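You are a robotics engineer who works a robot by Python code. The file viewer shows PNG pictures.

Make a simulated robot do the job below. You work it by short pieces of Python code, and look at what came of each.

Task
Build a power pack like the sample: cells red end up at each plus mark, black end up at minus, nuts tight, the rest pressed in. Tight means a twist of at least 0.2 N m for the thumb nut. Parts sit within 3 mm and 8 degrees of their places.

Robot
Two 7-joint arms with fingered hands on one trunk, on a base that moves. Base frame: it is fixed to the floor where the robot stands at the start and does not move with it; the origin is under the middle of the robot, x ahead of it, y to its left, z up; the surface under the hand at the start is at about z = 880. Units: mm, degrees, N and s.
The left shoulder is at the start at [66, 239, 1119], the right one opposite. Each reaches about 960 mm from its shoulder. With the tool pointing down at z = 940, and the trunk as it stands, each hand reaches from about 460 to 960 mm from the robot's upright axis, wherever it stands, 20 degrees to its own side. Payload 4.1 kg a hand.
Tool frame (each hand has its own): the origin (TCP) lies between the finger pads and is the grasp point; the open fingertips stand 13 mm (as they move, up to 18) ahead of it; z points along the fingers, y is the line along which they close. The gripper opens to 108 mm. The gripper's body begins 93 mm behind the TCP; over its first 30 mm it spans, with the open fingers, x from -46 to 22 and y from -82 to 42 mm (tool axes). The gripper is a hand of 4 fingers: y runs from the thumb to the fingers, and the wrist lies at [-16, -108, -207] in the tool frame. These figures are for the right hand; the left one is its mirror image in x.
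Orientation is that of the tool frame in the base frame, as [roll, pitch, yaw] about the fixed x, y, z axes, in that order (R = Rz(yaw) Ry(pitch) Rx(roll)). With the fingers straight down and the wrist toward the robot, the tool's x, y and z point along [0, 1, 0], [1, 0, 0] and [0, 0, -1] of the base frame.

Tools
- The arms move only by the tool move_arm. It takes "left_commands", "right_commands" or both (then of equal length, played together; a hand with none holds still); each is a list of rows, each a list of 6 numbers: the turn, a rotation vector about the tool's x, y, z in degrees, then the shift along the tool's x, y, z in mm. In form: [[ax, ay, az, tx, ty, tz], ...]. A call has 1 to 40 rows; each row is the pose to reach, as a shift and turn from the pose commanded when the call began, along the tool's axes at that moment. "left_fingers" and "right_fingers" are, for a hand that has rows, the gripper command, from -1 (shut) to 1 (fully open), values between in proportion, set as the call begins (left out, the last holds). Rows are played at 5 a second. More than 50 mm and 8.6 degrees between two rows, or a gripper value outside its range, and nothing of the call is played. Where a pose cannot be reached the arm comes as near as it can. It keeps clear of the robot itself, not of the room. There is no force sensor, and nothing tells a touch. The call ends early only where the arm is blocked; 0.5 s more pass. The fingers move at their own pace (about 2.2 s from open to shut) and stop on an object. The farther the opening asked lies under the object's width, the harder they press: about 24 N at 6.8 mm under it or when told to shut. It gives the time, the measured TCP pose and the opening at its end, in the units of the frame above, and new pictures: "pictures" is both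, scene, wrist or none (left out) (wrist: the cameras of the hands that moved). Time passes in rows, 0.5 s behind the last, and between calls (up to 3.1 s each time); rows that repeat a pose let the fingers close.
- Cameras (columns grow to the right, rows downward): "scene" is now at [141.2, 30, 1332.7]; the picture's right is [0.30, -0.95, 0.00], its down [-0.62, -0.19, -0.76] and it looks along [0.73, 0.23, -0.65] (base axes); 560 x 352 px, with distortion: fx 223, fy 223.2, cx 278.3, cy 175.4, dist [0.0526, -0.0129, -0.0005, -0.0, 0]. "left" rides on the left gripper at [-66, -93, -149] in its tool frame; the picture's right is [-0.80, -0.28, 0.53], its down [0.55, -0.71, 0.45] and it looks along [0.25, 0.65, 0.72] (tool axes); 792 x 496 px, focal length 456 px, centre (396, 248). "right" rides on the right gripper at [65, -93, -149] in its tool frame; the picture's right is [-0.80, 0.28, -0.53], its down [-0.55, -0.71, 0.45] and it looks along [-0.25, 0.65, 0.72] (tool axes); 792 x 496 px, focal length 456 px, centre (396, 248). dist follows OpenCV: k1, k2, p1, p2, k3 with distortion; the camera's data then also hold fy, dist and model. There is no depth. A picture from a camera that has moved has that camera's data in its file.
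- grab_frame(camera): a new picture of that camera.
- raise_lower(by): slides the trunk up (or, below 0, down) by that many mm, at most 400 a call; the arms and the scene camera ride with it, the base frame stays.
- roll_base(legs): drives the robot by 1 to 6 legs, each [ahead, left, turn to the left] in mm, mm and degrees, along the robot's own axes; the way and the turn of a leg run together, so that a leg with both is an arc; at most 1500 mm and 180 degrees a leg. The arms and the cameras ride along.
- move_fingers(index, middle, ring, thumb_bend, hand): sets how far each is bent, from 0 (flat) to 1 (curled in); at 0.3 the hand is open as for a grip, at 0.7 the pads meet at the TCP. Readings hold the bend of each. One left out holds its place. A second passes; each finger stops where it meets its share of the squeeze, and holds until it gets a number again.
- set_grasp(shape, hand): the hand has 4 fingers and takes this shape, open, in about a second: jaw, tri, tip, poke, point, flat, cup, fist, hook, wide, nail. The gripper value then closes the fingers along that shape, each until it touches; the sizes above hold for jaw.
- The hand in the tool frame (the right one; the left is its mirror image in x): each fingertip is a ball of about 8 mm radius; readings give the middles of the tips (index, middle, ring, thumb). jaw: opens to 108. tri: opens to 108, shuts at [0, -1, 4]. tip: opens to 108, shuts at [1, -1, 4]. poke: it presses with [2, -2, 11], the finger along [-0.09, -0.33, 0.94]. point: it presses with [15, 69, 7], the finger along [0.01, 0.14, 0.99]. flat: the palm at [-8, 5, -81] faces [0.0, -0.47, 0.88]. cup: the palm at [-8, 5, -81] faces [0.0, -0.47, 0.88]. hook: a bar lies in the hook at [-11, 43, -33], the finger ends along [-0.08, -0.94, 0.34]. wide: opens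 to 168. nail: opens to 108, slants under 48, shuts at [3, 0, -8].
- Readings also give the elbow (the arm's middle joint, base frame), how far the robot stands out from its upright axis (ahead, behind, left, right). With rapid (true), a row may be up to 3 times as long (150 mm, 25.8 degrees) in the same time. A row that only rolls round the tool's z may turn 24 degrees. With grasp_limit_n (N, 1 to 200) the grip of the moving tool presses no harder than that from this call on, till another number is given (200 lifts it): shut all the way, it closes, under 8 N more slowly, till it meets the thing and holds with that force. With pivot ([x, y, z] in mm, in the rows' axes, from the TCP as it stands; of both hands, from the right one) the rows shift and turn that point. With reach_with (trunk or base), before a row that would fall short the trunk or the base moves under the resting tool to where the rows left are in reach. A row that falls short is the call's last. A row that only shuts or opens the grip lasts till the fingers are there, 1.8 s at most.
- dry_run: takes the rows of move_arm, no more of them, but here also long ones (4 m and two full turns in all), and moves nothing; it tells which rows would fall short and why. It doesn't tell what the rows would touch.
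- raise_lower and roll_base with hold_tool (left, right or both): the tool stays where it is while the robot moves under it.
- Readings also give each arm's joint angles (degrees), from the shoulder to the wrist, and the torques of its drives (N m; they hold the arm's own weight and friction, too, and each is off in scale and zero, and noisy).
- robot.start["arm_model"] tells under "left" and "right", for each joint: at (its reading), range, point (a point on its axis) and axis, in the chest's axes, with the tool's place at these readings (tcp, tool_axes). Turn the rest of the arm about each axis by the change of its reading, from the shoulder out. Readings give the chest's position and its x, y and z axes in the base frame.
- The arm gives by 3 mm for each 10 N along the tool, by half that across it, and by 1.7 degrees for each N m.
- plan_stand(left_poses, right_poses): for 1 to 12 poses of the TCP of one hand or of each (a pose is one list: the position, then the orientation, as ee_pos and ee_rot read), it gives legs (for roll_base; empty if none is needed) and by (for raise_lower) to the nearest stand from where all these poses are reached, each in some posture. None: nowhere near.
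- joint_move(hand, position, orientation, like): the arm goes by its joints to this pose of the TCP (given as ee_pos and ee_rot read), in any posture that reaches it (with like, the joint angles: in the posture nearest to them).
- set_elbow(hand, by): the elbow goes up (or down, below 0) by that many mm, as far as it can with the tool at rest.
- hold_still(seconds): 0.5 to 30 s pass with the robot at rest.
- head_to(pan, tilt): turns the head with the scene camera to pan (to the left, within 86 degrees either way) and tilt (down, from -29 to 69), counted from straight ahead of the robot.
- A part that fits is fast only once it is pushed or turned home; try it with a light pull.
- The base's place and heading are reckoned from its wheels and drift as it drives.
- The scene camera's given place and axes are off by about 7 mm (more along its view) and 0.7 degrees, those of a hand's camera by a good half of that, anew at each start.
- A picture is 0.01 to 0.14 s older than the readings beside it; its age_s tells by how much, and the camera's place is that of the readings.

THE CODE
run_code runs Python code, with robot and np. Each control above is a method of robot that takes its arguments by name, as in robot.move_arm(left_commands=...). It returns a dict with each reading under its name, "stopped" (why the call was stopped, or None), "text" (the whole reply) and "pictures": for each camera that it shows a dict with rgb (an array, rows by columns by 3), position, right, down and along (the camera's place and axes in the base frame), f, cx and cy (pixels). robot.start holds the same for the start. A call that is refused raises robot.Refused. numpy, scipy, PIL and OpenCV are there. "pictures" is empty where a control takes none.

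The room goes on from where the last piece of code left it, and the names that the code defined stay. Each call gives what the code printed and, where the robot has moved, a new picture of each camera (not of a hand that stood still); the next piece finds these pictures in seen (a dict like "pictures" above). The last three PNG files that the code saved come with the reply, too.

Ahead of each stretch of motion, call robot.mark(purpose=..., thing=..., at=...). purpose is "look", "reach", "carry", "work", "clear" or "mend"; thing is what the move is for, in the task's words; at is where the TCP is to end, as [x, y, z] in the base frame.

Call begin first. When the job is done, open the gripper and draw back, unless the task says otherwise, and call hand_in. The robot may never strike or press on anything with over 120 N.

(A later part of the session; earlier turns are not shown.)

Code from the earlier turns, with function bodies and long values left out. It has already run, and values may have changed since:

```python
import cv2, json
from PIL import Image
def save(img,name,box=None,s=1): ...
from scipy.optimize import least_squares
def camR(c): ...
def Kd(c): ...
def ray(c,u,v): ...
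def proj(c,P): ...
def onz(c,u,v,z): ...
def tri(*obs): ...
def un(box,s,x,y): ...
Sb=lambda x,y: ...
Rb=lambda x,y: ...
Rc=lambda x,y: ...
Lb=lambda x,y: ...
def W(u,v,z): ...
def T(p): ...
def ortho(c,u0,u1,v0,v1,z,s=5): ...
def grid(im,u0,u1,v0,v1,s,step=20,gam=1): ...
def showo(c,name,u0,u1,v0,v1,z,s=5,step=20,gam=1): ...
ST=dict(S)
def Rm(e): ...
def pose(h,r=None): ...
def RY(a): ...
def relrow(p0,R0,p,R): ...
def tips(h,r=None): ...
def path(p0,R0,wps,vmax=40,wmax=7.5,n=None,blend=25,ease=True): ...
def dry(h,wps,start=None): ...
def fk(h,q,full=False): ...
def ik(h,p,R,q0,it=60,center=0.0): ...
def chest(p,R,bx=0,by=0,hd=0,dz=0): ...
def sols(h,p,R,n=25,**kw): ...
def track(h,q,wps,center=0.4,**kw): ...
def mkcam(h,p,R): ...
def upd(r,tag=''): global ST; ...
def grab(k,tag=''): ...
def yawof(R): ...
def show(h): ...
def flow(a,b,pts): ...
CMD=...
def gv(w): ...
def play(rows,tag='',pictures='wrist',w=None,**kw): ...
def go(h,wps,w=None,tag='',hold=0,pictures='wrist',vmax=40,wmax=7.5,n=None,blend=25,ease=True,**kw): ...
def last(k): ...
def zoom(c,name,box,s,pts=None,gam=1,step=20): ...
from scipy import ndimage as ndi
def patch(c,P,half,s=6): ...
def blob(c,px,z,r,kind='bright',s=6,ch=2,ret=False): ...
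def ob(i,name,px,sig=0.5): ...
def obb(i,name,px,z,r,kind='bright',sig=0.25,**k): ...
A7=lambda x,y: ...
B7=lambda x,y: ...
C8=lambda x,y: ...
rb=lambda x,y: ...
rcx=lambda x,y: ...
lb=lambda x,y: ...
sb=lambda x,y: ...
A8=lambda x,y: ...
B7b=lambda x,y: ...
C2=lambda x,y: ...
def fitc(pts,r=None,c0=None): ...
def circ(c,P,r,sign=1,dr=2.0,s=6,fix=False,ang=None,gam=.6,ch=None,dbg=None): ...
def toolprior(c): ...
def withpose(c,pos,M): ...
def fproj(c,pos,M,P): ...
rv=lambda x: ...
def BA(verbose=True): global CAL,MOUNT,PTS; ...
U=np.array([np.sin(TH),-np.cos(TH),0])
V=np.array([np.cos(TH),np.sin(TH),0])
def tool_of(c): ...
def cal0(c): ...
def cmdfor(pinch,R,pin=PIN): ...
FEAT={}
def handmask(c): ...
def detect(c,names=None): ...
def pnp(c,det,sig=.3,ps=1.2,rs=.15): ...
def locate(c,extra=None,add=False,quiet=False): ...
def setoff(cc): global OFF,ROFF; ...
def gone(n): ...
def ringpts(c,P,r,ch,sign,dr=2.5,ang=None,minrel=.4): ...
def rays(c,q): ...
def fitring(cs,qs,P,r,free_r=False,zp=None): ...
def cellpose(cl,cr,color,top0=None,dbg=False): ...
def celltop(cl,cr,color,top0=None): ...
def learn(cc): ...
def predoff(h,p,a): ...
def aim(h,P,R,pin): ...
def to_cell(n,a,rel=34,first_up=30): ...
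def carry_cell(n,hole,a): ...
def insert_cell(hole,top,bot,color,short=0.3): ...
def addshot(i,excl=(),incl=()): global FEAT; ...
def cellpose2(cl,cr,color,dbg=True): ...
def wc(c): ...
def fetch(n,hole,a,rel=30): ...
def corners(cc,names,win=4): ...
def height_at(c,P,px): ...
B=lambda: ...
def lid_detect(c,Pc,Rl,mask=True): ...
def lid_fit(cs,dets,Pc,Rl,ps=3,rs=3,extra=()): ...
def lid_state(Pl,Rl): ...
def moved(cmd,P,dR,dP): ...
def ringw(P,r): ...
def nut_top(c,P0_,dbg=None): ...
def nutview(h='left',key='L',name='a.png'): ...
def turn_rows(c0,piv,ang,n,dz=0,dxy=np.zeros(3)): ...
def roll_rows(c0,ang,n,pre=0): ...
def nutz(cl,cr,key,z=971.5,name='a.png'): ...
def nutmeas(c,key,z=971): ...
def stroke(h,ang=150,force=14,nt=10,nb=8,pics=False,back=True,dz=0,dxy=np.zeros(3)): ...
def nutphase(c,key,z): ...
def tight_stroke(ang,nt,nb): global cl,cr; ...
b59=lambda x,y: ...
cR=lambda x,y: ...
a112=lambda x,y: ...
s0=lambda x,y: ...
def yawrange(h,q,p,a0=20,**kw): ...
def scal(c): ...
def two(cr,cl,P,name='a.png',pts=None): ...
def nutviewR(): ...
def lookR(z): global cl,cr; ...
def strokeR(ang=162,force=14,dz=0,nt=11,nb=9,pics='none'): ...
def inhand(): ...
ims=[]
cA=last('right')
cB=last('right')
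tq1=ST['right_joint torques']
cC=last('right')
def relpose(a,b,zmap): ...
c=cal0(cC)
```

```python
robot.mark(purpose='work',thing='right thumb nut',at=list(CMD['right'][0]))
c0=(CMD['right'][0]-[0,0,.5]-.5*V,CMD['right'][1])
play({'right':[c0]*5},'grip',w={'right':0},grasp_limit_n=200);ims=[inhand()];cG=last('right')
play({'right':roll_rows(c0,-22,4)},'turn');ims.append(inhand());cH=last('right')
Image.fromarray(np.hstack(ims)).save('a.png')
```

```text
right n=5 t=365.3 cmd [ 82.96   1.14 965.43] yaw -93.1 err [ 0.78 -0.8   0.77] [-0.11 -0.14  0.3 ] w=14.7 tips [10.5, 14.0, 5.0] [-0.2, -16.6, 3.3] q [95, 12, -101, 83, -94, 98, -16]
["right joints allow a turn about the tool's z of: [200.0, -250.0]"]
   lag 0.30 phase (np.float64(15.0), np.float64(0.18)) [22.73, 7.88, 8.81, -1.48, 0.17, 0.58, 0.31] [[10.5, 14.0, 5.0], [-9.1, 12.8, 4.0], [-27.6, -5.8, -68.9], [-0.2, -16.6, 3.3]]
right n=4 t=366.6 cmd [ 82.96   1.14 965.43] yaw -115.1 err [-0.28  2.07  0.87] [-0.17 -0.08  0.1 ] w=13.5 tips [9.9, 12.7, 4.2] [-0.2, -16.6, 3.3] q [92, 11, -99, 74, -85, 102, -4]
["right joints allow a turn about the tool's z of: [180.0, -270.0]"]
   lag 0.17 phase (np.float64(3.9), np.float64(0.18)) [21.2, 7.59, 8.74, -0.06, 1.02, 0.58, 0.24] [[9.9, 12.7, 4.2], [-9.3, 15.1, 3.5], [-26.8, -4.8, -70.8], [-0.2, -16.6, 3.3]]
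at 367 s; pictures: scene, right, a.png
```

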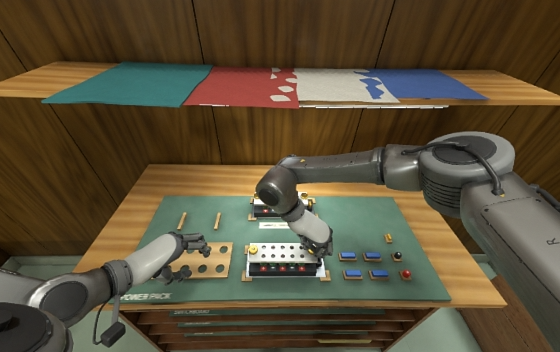

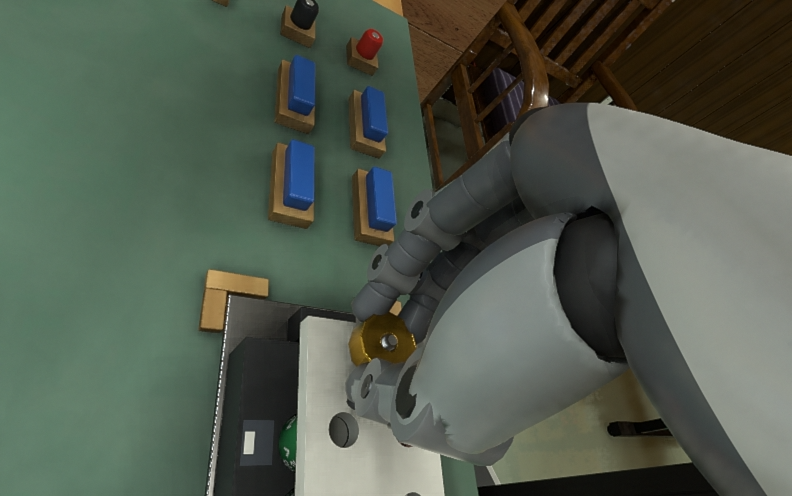

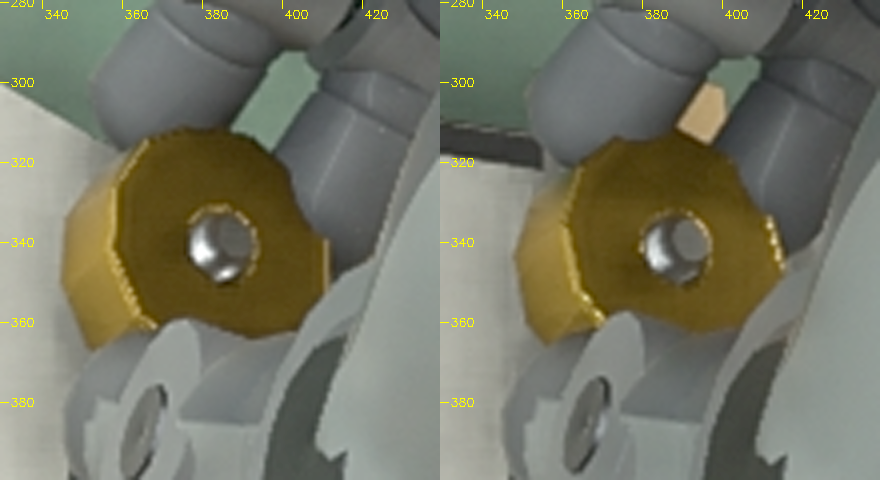

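```python
play({'right':roll_rows(CMD['right'],-18,4)},'turn');ims.append(inhand());cI=last('right')
def toolortho(c,zt,half=16,s=12):
    m=MOUNT[c['cam']];xs=(np.arange(2*half*s)+.5)/s-half;xx,yy=np.meshgrid(-xs,-xs)
    q=fproj(c,m[0],m[1],np.c_[xx.ravel(),yy.ravel(),np.full(xx.size,zt)]).astype(np.float32)
    return cv2.remap(c['rgb'],q[:,0].reshape(xx.shape),q[:,1].reshape(xx.shape),cv2.INTER_CUBIC)
def dial(c,zt=-1,cen=None):
    im=toolortho(c,zt);im=(255*(im/255.)**.6).astype(np.uint8).copy();return im
Image.fromarray(np.vstack([np.hstack([dial(c) for c in (cA,cB,cC)]),np.hstack([dial(c) for c in (cG,cH,cI)])])).save('a.png')
```

```text
right n=4 t=367.9 cmd [ 82.96   1.14 965.43] yaw -133.1 err [-0.25  2.16  0.47] [ 0.15 -0.22  0.3 ] w=13.7 tips [11.2, 11.5, 4.1] [0.1, -15.7, 2.9] q [89, 11, -97, 69, -79, 103, 8]
["right joints allow a turn about the tool's z of: [160.0, -290.0]"]
   lag 0.28 phase (np.float64(16.8), np.float64(0.15)) [21.18, 5.15, 8.83, 1.69, 2.42, 0.93, 0.19] [[11.2, 11.5, 4.1], [-11.0, 13.1, 4.3], [-27.6, -4.5, -72.0], [0.1, -15.7, 2.9]]
at 368 s; pictures: scene, right, a.png
```

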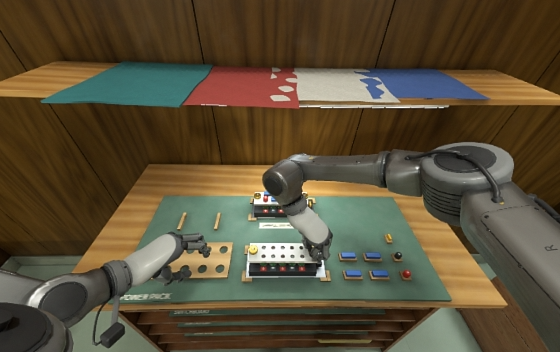

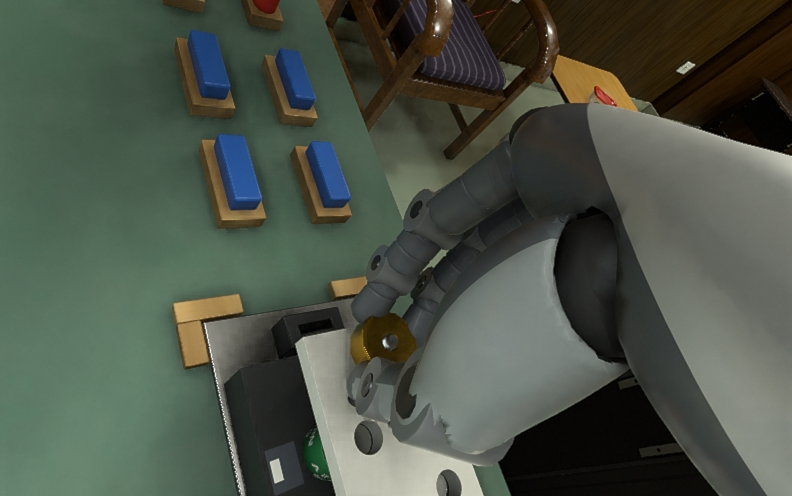

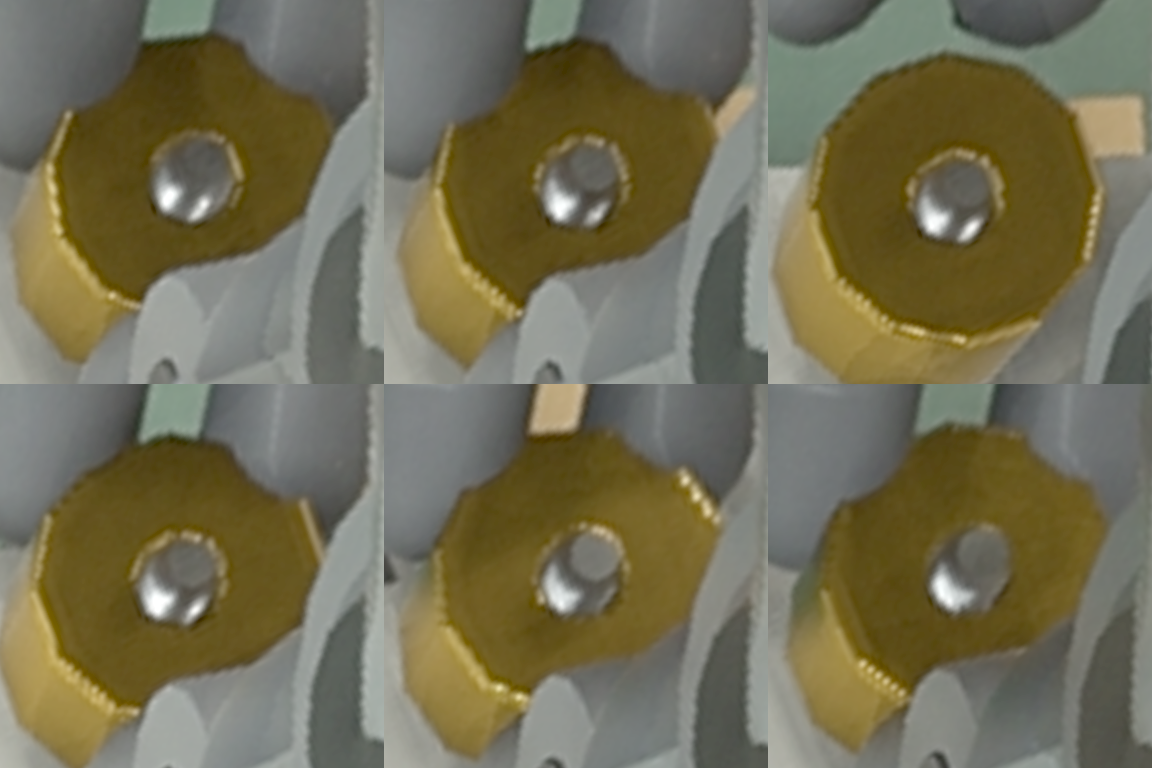

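```python
tq1=ST['right_joint torques']
robot.mark(purpose='clear',thing='right thumb nut',at=list(CMD['right'][0]))
play({'right':[CMD['right']]*3},'let go R',w={'right':34});cJ=last('right');print(np.array(tq1)-ST['right_joint torques'])
print(relpose(cI,cJ,None));print('regrip',relpose(cC,cG,None))
Image.fromarray(np.hstack([dial(c) for c in (cI,cJ)])).save('a.png')
pt,Rt,pts,axs=fk('right',ST['right_joint angles'],True);print('z share of joint axes',axs[:,2])
for q in ([73,63,-120,109,1,-10,78],[63,55,-106,123,14,-72,118]): print(fk('left',q,True)[3][:,2])
print(fk('right',[95,12,-101,83,-94,98,-17],True)[3][:,2])
```

```text
right n=3 t=369.7 cmd [ 82.96   1.14 965.43] yaw -133.1 err [ 0.45  0.78 -0.03] [ 0.14  0.2  -0.1 ] w=35.0 tips [9.4, 25.5, 4.1] [-1.9, -25.2, 3.7] q [89, 12, -97, 69, -79, 103, 8]
["right joints allow a turn about the tool's z of: [160.0, -290.0]"]
[-1.91 -2.    0.91  2.1   1.37  0.15  0.16]
(array([-1.82, -0.41,  0.7 ,  0.25,  0.21, -0.51]), np.float64(0.2255880068444327), 196)
regrip (array([-0.77, -0.34, -0.47,  0.  ,  0.06,  0.06]), np.float64(0.3108833746172479), 180)
z share of joint axes [ 0.29 -0.96 -0.04  0.92 -0.39  0.08 -0.8 ]
[-0.3   0.91 -0.02 -0.59  0.77 -0.58  0.8 ]
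[-0.3   0.85  0.16 -0.68  0.51 -0.53  0.8 ]
[ 0.29 -0.95  0.06  0.88 -0.47 -0.18 -0.79]
at 370 s; pictures: scene, right, a.png
```

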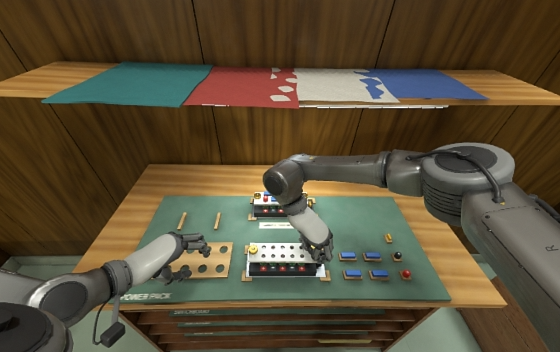

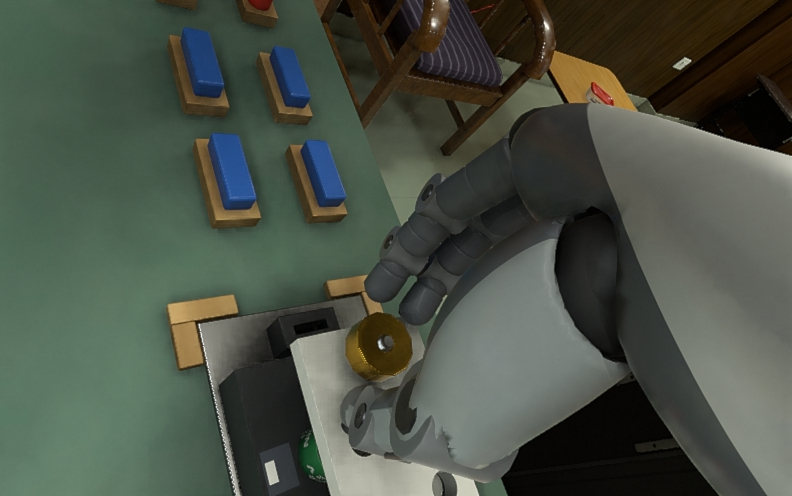

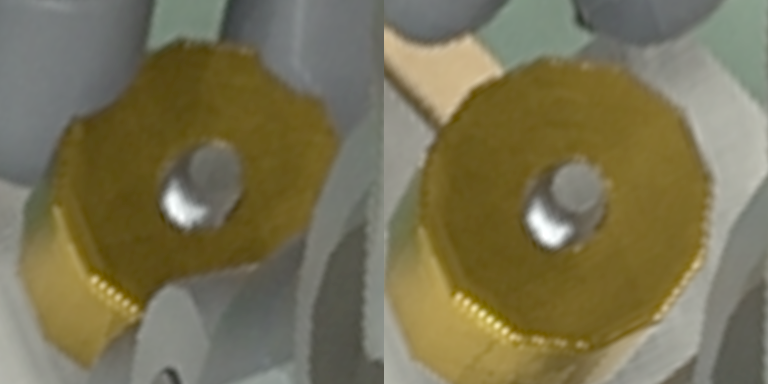

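```python
LK={'k1':W(200.6,15,915),'k2':W(275.6,15,915),'k3':W(200.6,-40,915),'k4':W(275.6,-40,915)}
PINL=np.array([-.2,-1.2,3.9])
p0,R0=CMD['right'];tg=aim('right',LK['k1']+[0,0,30],RY(0),PINL)
rows=path(p0,R0,[(p0+[0,0,42],R0@rv([0,0,-14])),(np.r_[tg[0][:2],1000]-25*U,RY(-22)),tg],vmax=30,wmax=7.6,blend=22)
t=dry('right',rows).split('\n')[0];print(t,len(rows))
if 'every row' in t:
    robot.mark(purpose='reach',thing='blue link',at=list(tg[0]))
    play({'right':rows},'over k1')
    cr=locate(last('right'));zoom(cr,'a.png',(220,280,440,460),6,proj(cr,[LK['k1']+U*a+V*b for a in(-20.5,20.5) for b in(-7,7)]),gam=.7,step=10)
    cl=locate(grab('left','nuts on'));zoom(cl,'b.png',(470,50,792,290),4,gam=.8)
```

```text
every row is in reach 19
right n=19 t=374.0 cmd [199.97  17.31 947.48] yaw -0.1 err [1.59 0.1  0.32] [-0.16 -0.22  0.11] w=34.9 tips [9.4, 25.5, 4.1] [-1.9, -25.2, 3.7] q [98, 41, -115, 113, -141, 48, -76]
["right joints allow a turn about the tool's z of: [310.0, -120.0]"]
Traceback (most recent call last):
  File "code19", line 46, in locate
    cc2,e,sd=pnp(cal0(c),det);cc=cc2
             ~~~^^^^^^^^^^^^^
  File "code19", line 39, in pnp
    o=least_squares(f,np.zeros(6),loss='cauchy',f_scale=2.5)
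  File "code19", line 38, in <lambda>
    f=lambda x:np.r_[x[:3]/ps,x[3:]/rs,((fproj(c,*cam(x),X)-q)/sig).ravel()]
                                         ~~~~~^^^^^^^^^^^^^
  File "code17", line 49, in fproj
    Q=(P-pos)@M;x=Q[:,0]/Q[:,2];y=Q[:,1]/Q[:,2]
       ~^~~~
ValueError: operands could not be broadcast together with shapes (0,) (3,)
at 374 s; pictures: scene, right
```

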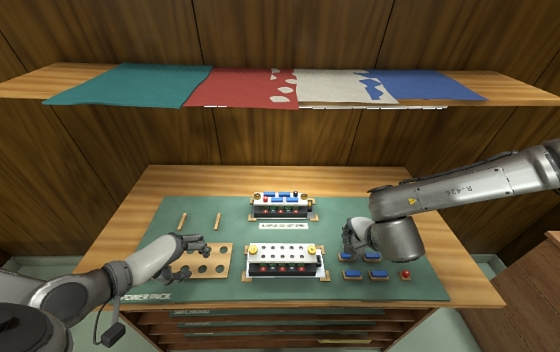

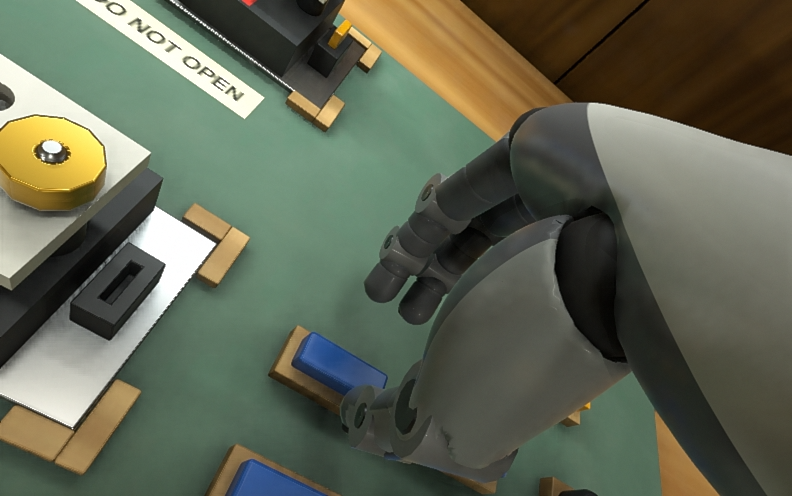

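```python
import inspect
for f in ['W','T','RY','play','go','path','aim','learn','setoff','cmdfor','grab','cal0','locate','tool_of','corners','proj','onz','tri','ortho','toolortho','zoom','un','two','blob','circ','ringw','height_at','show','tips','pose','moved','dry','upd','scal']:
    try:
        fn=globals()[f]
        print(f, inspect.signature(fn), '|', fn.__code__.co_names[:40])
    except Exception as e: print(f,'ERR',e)
print({k:np.round(v,1).tolist() for k,v in PTS.items()})
print(LK, PINL)
print(FEAT.keys() if hasattr(FEAT,'keys') else FEAT)
c=last('right'); 
from PIL import Image
Image.fromarray(c['rgb']).save('a.png')
show('right')
```

```text
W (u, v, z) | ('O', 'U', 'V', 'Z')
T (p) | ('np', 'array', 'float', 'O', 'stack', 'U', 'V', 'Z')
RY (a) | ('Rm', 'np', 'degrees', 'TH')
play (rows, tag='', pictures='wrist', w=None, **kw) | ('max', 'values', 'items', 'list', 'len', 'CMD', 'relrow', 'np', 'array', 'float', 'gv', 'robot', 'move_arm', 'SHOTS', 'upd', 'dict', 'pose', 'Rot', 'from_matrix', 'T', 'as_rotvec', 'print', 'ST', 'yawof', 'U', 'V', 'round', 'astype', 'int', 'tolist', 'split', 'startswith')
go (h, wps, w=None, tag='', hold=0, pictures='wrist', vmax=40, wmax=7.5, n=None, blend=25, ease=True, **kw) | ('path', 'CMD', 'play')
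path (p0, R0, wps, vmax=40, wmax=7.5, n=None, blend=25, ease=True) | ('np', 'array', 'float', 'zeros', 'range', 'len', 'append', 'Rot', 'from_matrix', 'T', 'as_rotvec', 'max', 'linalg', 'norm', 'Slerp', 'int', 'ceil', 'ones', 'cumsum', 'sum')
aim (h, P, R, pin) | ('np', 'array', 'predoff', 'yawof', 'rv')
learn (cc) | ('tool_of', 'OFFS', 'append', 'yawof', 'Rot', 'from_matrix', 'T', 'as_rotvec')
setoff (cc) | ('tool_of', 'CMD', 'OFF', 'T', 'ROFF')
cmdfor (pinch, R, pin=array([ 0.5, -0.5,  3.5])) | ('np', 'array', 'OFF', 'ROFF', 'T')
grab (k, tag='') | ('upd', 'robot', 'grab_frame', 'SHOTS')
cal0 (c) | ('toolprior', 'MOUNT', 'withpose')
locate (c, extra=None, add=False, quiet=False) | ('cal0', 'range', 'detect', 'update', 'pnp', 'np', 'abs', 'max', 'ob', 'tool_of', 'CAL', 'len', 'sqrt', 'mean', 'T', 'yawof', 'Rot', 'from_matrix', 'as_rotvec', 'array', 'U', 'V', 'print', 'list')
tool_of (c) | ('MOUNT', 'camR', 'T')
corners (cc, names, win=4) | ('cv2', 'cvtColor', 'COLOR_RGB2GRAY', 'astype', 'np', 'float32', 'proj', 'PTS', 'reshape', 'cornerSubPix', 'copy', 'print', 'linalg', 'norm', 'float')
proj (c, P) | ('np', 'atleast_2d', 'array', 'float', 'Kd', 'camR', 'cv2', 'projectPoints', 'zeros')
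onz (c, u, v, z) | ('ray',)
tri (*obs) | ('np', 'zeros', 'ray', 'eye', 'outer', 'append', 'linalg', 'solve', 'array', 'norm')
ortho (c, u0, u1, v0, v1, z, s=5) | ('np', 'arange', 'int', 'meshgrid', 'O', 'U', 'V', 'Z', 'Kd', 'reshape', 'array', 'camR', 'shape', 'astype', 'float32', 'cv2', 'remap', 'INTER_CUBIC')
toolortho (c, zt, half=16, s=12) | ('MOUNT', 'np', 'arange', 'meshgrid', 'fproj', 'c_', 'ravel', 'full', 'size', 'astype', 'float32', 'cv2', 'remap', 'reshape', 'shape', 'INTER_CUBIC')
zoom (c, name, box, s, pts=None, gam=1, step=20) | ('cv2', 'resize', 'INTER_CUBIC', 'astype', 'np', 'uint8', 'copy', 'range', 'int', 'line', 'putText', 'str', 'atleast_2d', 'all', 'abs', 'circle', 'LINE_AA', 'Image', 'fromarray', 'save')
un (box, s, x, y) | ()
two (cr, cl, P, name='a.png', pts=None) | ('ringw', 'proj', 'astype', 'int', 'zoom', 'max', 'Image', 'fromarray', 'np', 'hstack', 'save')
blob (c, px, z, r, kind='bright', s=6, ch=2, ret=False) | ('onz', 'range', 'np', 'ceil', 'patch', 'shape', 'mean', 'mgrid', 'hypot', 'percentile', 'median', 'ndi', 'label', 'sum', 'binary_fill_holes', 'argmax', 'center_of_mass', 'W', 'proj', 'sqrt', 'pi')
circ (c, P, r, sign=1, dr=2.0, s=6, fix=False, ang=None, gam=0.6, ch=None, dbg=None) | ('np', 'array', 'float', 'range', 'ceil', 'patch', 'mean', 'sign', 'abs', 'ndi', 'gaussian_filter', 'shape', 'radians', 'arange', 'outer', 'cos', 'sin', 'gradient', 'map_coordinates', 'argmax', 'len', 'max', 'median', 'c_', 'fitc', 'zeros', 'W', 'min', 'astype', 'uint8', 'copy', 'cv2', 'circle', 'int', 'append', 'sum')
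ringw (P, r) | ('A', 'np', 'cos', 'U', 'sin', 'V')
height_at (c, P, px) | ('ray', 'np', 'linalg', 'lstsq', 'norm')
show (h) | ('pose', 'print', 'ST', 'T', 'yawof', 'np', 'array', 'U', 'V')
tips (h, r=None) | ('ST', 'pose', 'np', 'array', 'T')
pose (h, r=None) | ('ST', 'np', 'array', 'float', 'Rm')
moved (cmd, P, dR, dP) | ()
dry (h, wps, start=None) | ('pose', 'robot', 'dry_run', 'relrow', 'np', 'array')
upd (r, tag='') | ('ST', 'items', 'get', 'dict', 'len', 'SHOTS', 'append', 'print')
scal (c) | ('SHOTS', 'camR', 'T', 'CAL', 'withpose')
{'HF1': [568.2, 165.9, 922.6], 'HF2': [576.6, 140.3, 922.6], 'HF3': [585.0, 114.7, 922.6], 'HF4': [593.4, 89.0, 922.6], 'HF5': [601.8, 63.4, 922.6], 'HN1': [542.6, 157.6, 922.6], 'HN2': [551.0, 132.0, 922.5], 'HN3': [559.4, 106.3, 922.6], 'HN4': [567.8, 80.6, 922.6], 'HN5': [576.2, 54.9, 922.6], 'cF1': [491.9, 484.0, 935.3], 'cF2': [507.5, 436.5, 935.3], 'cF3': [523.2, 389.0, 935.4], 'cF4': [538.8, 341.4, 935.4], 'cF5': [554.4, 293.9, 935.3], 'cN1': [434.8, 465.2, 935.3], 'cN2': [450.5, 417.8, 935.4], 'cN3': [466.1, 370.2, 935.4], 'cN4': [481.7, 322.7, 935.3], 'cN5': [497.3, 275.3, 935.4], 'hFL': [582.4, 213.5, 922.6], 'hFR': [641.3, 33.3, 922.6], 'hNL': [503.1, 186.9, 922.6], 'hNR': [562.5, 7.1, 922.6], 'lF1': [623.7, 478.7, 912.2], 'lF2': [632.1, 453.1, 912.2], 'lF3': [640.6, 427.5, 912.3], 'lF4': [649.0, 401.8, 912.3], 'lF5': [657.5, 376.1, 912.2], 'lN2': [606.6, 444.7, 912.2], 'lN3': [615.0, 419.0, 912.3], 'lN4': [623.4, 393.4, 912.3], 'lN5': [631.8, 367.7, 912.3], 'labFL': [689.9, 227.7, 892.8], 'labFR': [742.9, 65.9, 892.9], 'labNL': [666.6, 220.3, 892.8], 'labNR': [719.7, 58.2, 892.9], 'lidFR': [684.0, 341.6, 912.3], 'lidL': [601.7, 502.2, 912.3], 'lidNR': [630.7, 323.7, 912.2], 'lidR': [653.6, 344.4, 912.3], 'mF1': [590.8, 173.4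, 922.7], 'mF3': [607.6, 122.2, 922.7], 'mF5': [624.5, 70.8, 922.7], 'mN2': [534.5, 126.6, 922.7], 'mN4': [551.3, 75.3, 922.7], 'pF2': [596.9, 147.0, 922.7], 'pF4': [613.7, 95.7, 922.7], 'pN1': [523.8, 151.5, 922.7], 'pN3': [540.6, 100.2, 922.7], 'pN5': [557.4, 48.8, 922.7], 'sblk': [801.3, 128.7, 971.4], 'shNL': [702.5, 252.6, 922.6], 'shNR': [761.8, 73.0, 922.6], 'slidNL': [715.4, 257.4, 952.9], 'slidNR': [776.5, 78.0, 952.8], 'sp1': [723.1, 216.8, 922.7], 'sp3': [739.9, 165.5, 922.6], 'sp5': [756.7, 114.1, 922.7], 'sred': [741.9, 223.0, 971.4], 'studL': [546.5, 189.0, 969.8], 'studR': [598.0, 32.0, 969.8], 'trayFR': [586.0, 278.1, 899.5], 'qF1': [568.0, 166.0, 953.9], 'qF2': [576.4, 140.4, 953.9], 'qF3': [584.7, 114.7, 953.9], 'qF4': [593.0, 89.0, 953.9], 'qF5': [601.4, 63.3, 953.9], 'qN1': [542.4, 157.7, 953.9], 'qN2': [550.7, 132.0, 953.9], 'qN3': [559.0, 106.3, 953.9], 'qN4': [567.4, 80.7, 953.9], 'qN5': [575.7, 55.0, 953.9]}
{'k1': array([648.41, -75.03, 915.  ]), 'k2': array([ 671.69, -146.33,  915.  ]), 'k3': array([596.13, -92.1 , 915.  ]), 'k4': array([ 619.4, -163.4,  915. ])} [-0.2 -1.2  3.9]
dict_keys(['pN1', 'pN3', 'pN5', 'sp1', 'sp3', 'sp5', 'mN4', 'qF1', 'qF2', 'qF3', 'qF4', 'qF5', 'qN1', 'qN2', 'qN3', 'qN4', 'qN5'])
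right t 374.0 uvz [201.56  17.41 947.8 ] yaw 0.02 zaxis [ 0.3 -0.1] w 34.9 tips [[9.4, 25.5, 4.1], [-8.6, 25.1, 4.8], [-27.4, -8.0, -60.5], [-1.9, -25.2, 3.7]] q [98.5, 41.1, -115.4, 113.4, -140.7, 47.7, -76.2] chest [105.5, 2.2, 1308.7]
at 374 s; pictures: a.png
```

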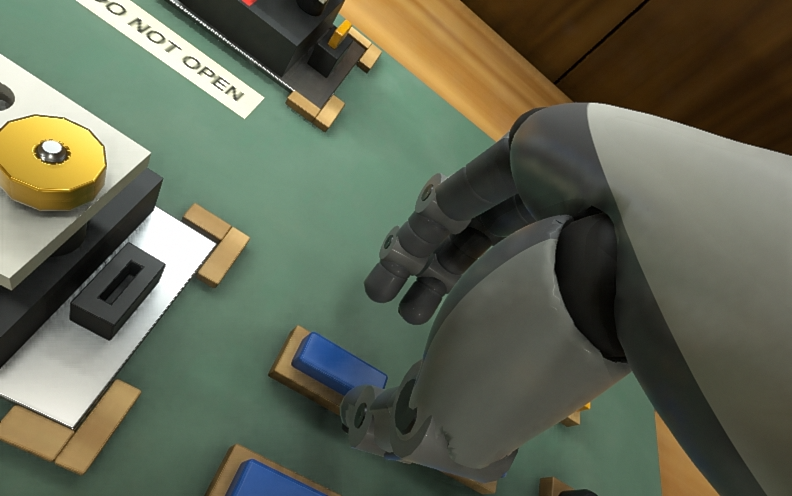

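```python
c=grab('right','over k1b'); cc=cal0(c)
ex=corners(cc,['labFR','labNR','hFR'])
print(ex, proj(cc,[PTS[k] for k in ['labFR','labNR','hFR','studR']]))
def boxw(u,v,z,a,b):
    return np.array([W(u+i*a/2,v+j*b/2,z) for i,j in [(-1,-1),(1,-1),(1,1),(-1,1)]])
pts=np.vstack([boxw(200.6,15,915,41,14),[PTS[k] for k in ['labFR','labNR','hFR','studR']]])
zoom(cc,'a.png',(240,290,440,440),5,proj(cc,pts),gam=0.7)
zoom(cc,'b.png',(0,80,280,400),3,proj(cc,pts),gam=0.6)
s=grab('scene','sc')
Image.fromarray(cv2.resize(s['rgb'],None,fx=2.5,fy=2.5,interpolation=cv2.INTER_CUBIC)).save('c.png')
```

```text
labFR [261.99  98.1 ] [ 2.21 -0.73]
labNR [241.51 119.6 ] [ 2.57 -1.  ]
hFR [157.43 178.52] [0. 0.]
{'labFR': array([264.2 ,  97.37]), 'hFR': array([157.43, 178.52])} [[261.99  98.1 ]
 [241.51 119.6 ]
 [157.43 178.52]
 [ 42.06 147.6 ]]
at 374 s; pictures: a.png, b.png, c.png
```

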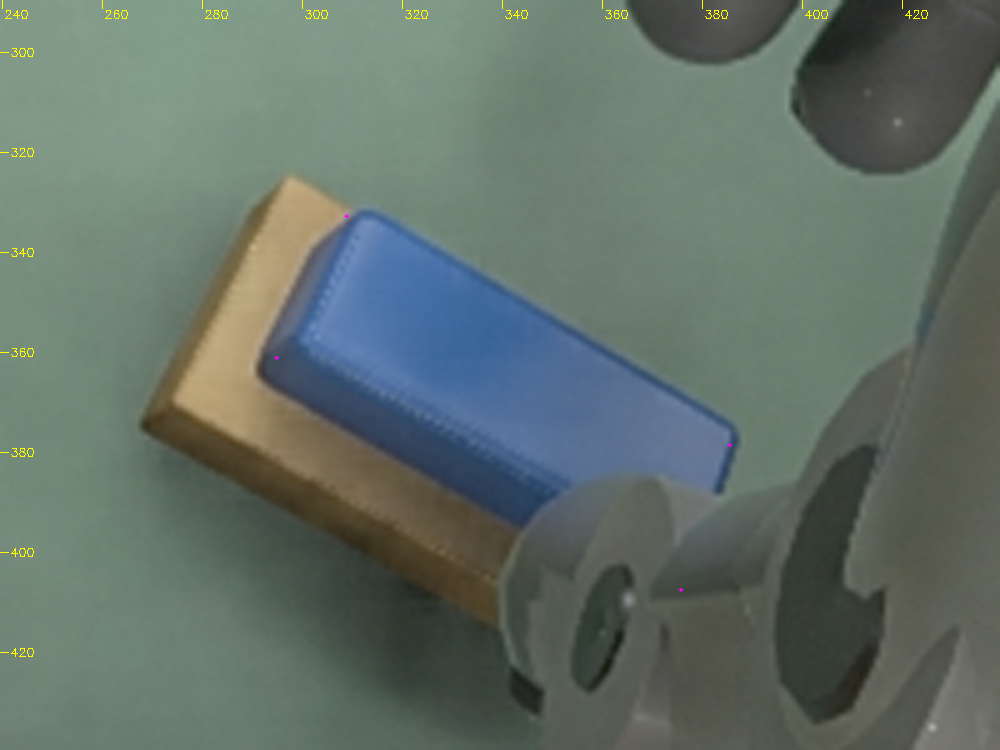

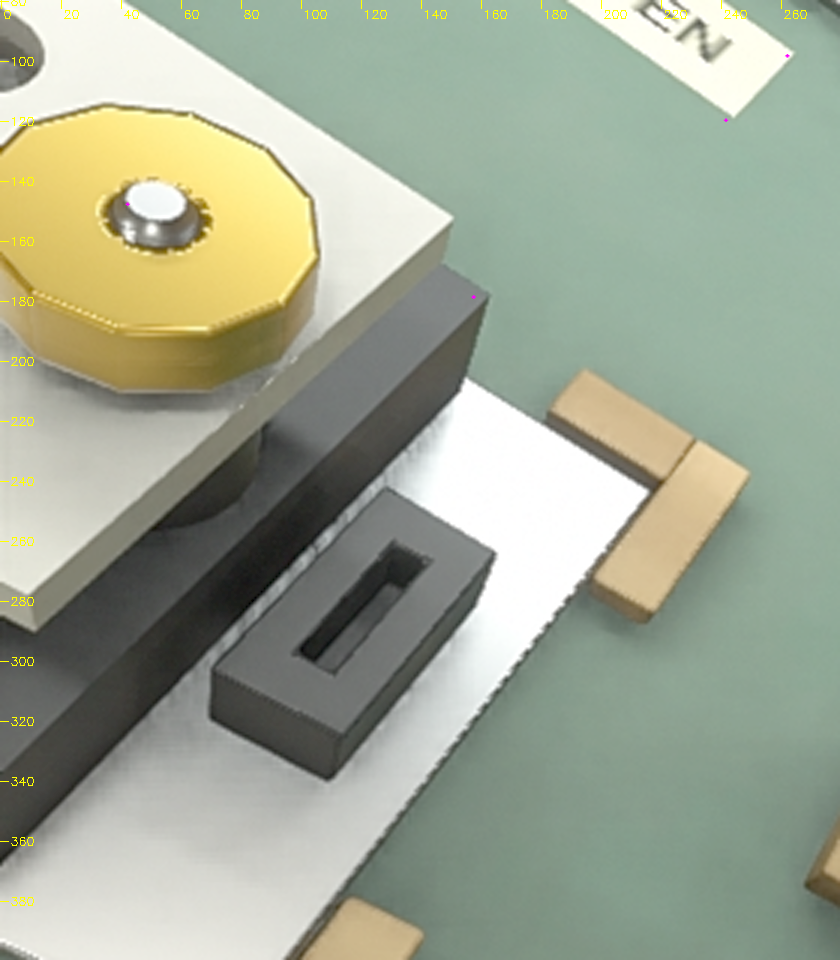

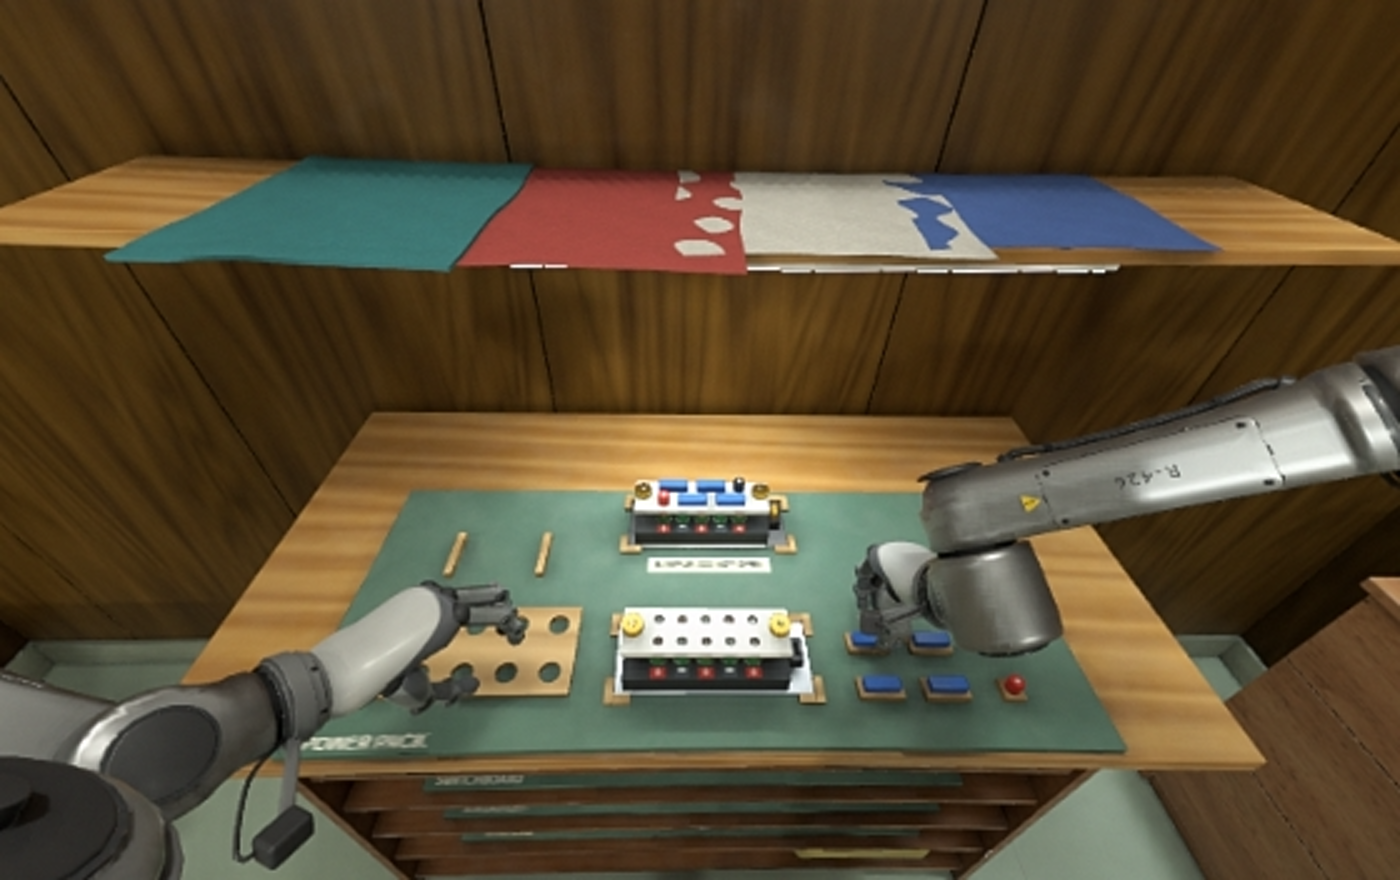

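```python
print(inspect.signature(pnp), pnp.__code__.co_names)
ex={'labFR':np.array([264.2,97.4]),'labNR':np.array([244.1,118.6]),'hFR':np.array([162.7,178.1]),'studR':np.array([51.7,146.5])}
try:
    c2=locate(c,extra=ex)
except Exception as e:
    print('ERR',repr(e))
print(T(PTS['studR']),T(PTS['hFR']),T(PTS['labFR']))
for k in ex:
    print(k, T(onz(cc,*ex[k],PTS[k][2]))-T(PTS[k]))
```

```text
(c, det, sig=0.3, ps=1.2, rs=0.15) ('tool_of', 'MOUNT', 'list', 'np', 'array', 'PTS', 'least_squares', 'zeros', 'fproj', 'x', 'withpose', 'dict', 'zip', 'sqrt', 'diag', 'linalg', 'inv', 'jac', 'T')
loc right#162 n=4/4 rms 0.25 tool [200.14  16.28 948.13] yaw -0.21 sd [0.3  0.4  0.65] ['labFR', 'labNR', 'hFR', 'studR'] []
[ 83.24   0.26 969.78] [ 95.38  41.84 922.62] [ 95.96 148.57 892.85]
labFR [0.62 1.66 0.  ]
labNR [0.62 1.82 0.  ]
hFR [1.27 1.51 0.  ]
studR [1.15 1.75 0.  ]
at 374 s; pictures: none, as the robot has not moved
```

```python
def grid(img,u0,u1,v0,v1,s,step=5):
    img=np.ascontiguousarray(img)
    for u in np.arange(np.ceil(u0/step)*step,u1,step):
        x=int((u-u0)*s); cv2.line(img,(x,0),(x,8),(255,255,0),1); cv2.putText(img,str(int(u)),(x+2,20),0,0.35,(255,255,0),1)
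    for v in np.arange(np.ceil(v0/step)*step,v1,step):
        y=int((v1-v)*s); cv2.line(img,(0,y),(8,y),(255,255,0),1); cv2.putText(img,str(int(v)),(10,y+4),0,0.35,(255,255,0),1)
    return img
def osave(c,name,u0,u1,v0,v1,z,s=12,gam=0.7,marks=None):
    im=ortho(c,u0,u1,v0,v1,z,s); im=(255*(im/255.)**gam).astype(np.uint8)
    im=grid(im,u0,u1,v0,v1,s)
    if marks is not None:
        for m in marks: cv2.circle(im,(int((m[0]-u0)*s),int((v1-m[1])*s)),2,(255,0,255),-1)
    if name: Image.fromarray(im).save(name)
    return im
osave(c2,'a.png',165,235,-10,40,915,14)
# socket corners
box=(0,80,280,400)
for nm,(x,y) in {'sFL':(387,489),'sFR':(495,553),'sNR':(337,738),'sNL':(213,668),'sNRb':(330,779),'sNLb':(211,716),'slotFL':(394,541),'slotFR':(431,561),'slotNR':(333,675),'slotNL':(297,655),'plateFR':(652,487)}.items():
    px=un(box,3,x,y)
    print(nm,[np.round(T(onz(c2,*px,z)),1).tolist() for z in (898,905,912)])
zoom(c2,'b.png',(50,220,190,360),7,gam=0.5)
```

```text
sFL [[97.7, 22.3, 898.0], [99.2, 18.9, 905.0], [100.7, 15.6, 912.0]]
sFR [[113.8, 22.1, 898.0], [114.7, 18.8, 905.0], [115.7, 15.5, 912.0]]
sNR [[113.5, -9.9, 898.0], [114.4, -12.0, 905.0], [115.4, -14.2, 912.0]]
sNL [[97.3, -9.4, 898.0], [98.8, -11.6, 905.0], [100.3, -13.8, 912.0]]
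sNRb [[116.0, -14.5, 898.0], [116.8, -16.6, 905.0], [117.6, -18.6, 912.0]]
sNLb [[100.8, -14.4, 898.0], [102.2, -16.5, 905.0], [103.6, -18.5, 912.0]]
slotFL [[102.9, 16.3, 898.0], [104.2, 13.1, 905.0], [105.5, 10.0, 912.0]]
slotFR [[108.1, 16.4, 898.0], [109.3, 13.3, 905.0], [110.4, 10.2, 912.0]]
slotNR [[108.3, -3.3, 898.0], [109.4, -5.7, 905.0], [110.5, -8.1, 912.0]]
slotNL [[103.4, -3.2, 898.0], [104.7, -5.7, 905.0], [106.0, -8.1, 912.0]]
plateFR [[125.2, 44.4, 898.0], [125.7, 40.2, 905.0], [126.2, 36.1, 912.0]]
at 374 s; pictures: a.png, b.png
```

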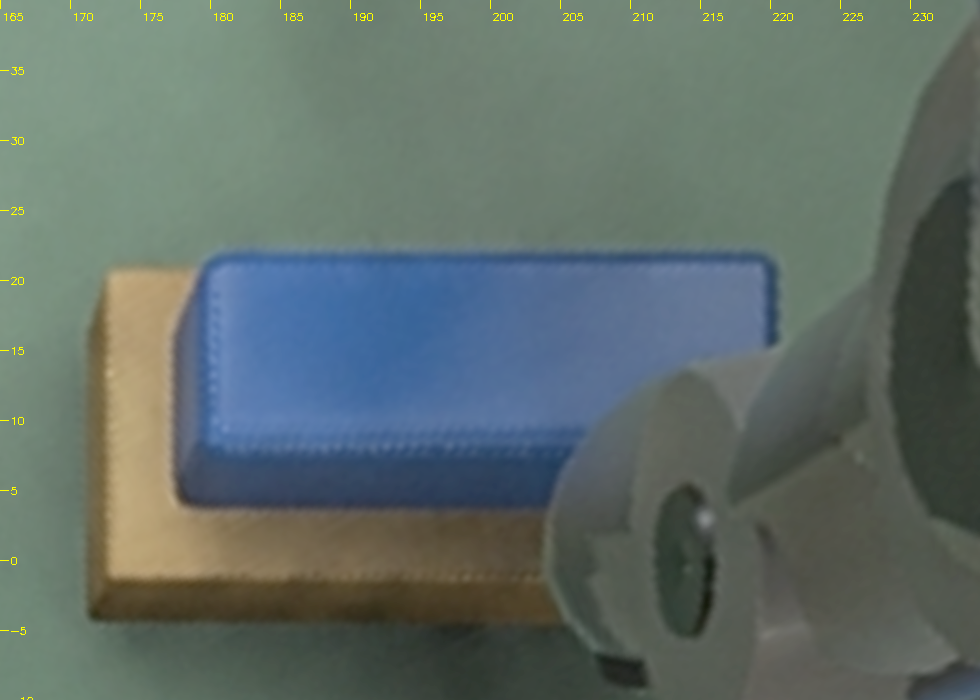

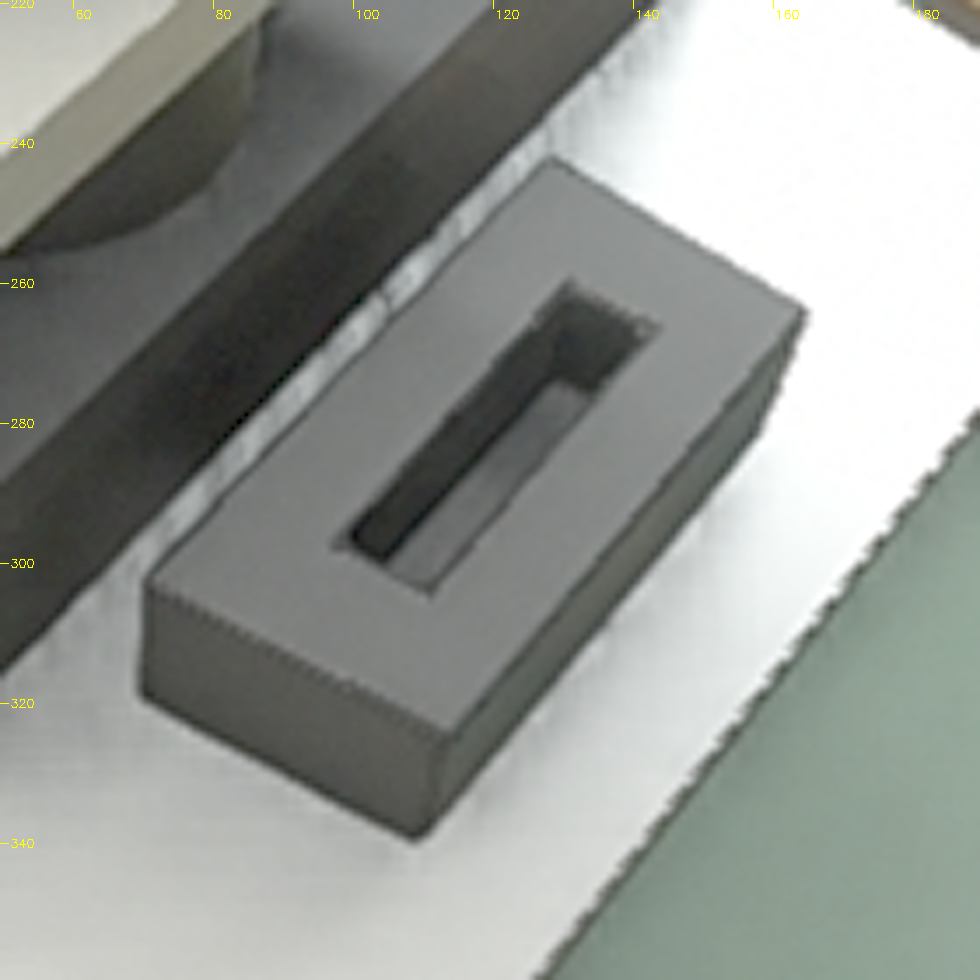

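```python
def cmdT(h='right'): return np.round(T(CMD[h][0]),2), round(float(yawof(CMD[h][1])),2)
def tcp_for(P,R,pin,off):
    # P table coords of the pinch; off = tool-cmd offset in table coords
    return W(*(np.array(P,float)-np.array(off,float)))-R@np.array(pin,float)
R0=RY(0.1)
p=tcp_for((199.9,15.2,912.0),R0,PINL,(0.17,-1.03,0.65))
print(T(p))
robot.mark(purpose='reach',thing='blue link',at=[float(x) for x in p])
r=go('right',[(p,R0)],w=26,tag='at k1',vmax=15,hold=1)
show('right')
c=last('right'); cc=cal0(c)
print(proj(cc,[PTS[k] for k in ['labFR','labNR','hFR','studR']]))
Image.fromarray(c['rgb']).save('a.png')
```

```text
[199.53  17.43 915.25]
right n=5 t=375.3 cmd [199.53  17.43 915.25] yaw 0.1 err [ 0.32  0.22 -0.05] [-0.2  -0.2  -0.18] w=24.4 tips [8.7, 22.0, 3.7] [-0.9, -20.3, 2.5] q [95, 39, -116, 111, -144, 48, -74]
["right joints allow a turn about the tool's z of: [310.0, -120.0]"]
right t 375.3 uvz [199.85  17.65 915.2 ] yaw -0.08 zaxis [ 0.2 -0.2] w 24.4 tips [[8.7, 22.0, 3.7], [-9.4, 20.1, 3.7], [-27.4, -8.0, -60.5], [-0.9, -20.3, 2.5]] q [94.8, 39.1, -115.6, 111.3, -144.5, 48.1, -74.4] chest [103.6, 1.9, 1306.9]
[[284.01  58.22]
 [262.98  79.25]
 [176.55 128.08]
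 [ 44.96  55.3 ]]
at 375 s; pictures: scene, right, a.png
```

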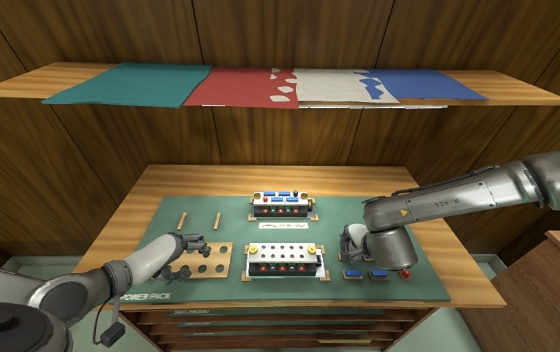

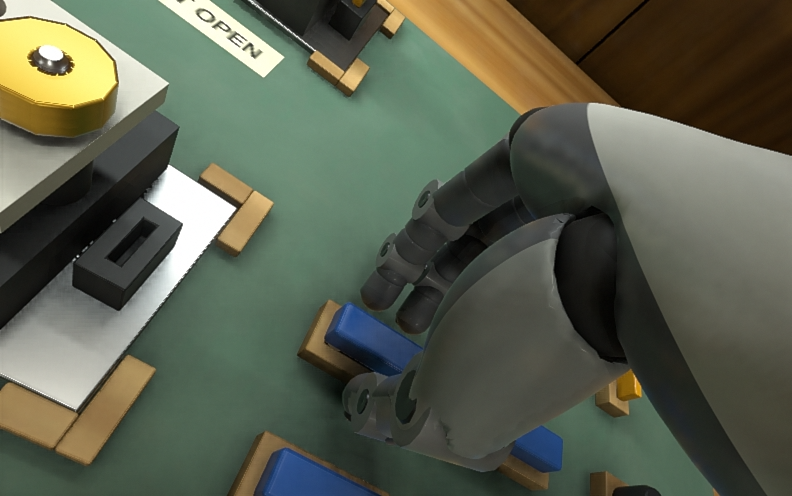

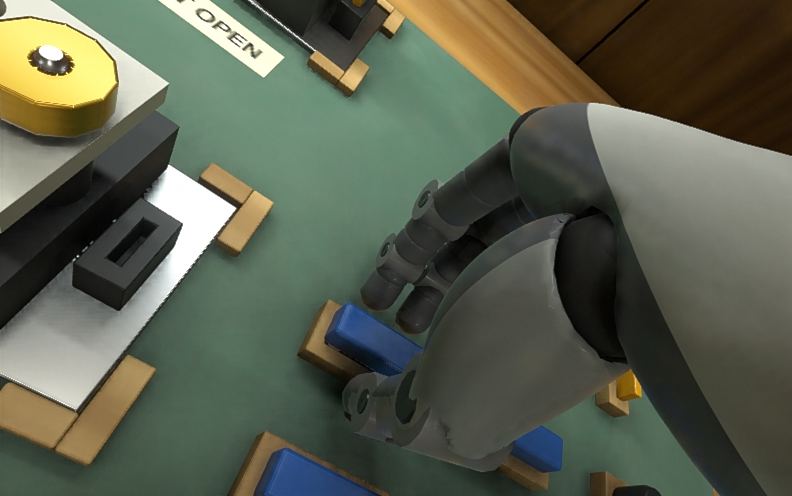

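```python
c=last('right'); cc=cal0(c)
c1=c2
zoom(cc,'a.png',(20,20,300,200),4,proj(cc,[PTS[k] for k in ['labFR','labNR','hFR','studR']]),gam=0.6)
zoom(cc,'b.png',(60,180,200,320),7,gam=0.5)
zoom(cc,'c.png',(280,250,460,430),5,proj(cc,boxw(199.9,15.2,915,41,14)),gam=0.6)
```

```text
at 375 s; pictures: a.png, b.png, c.png
```

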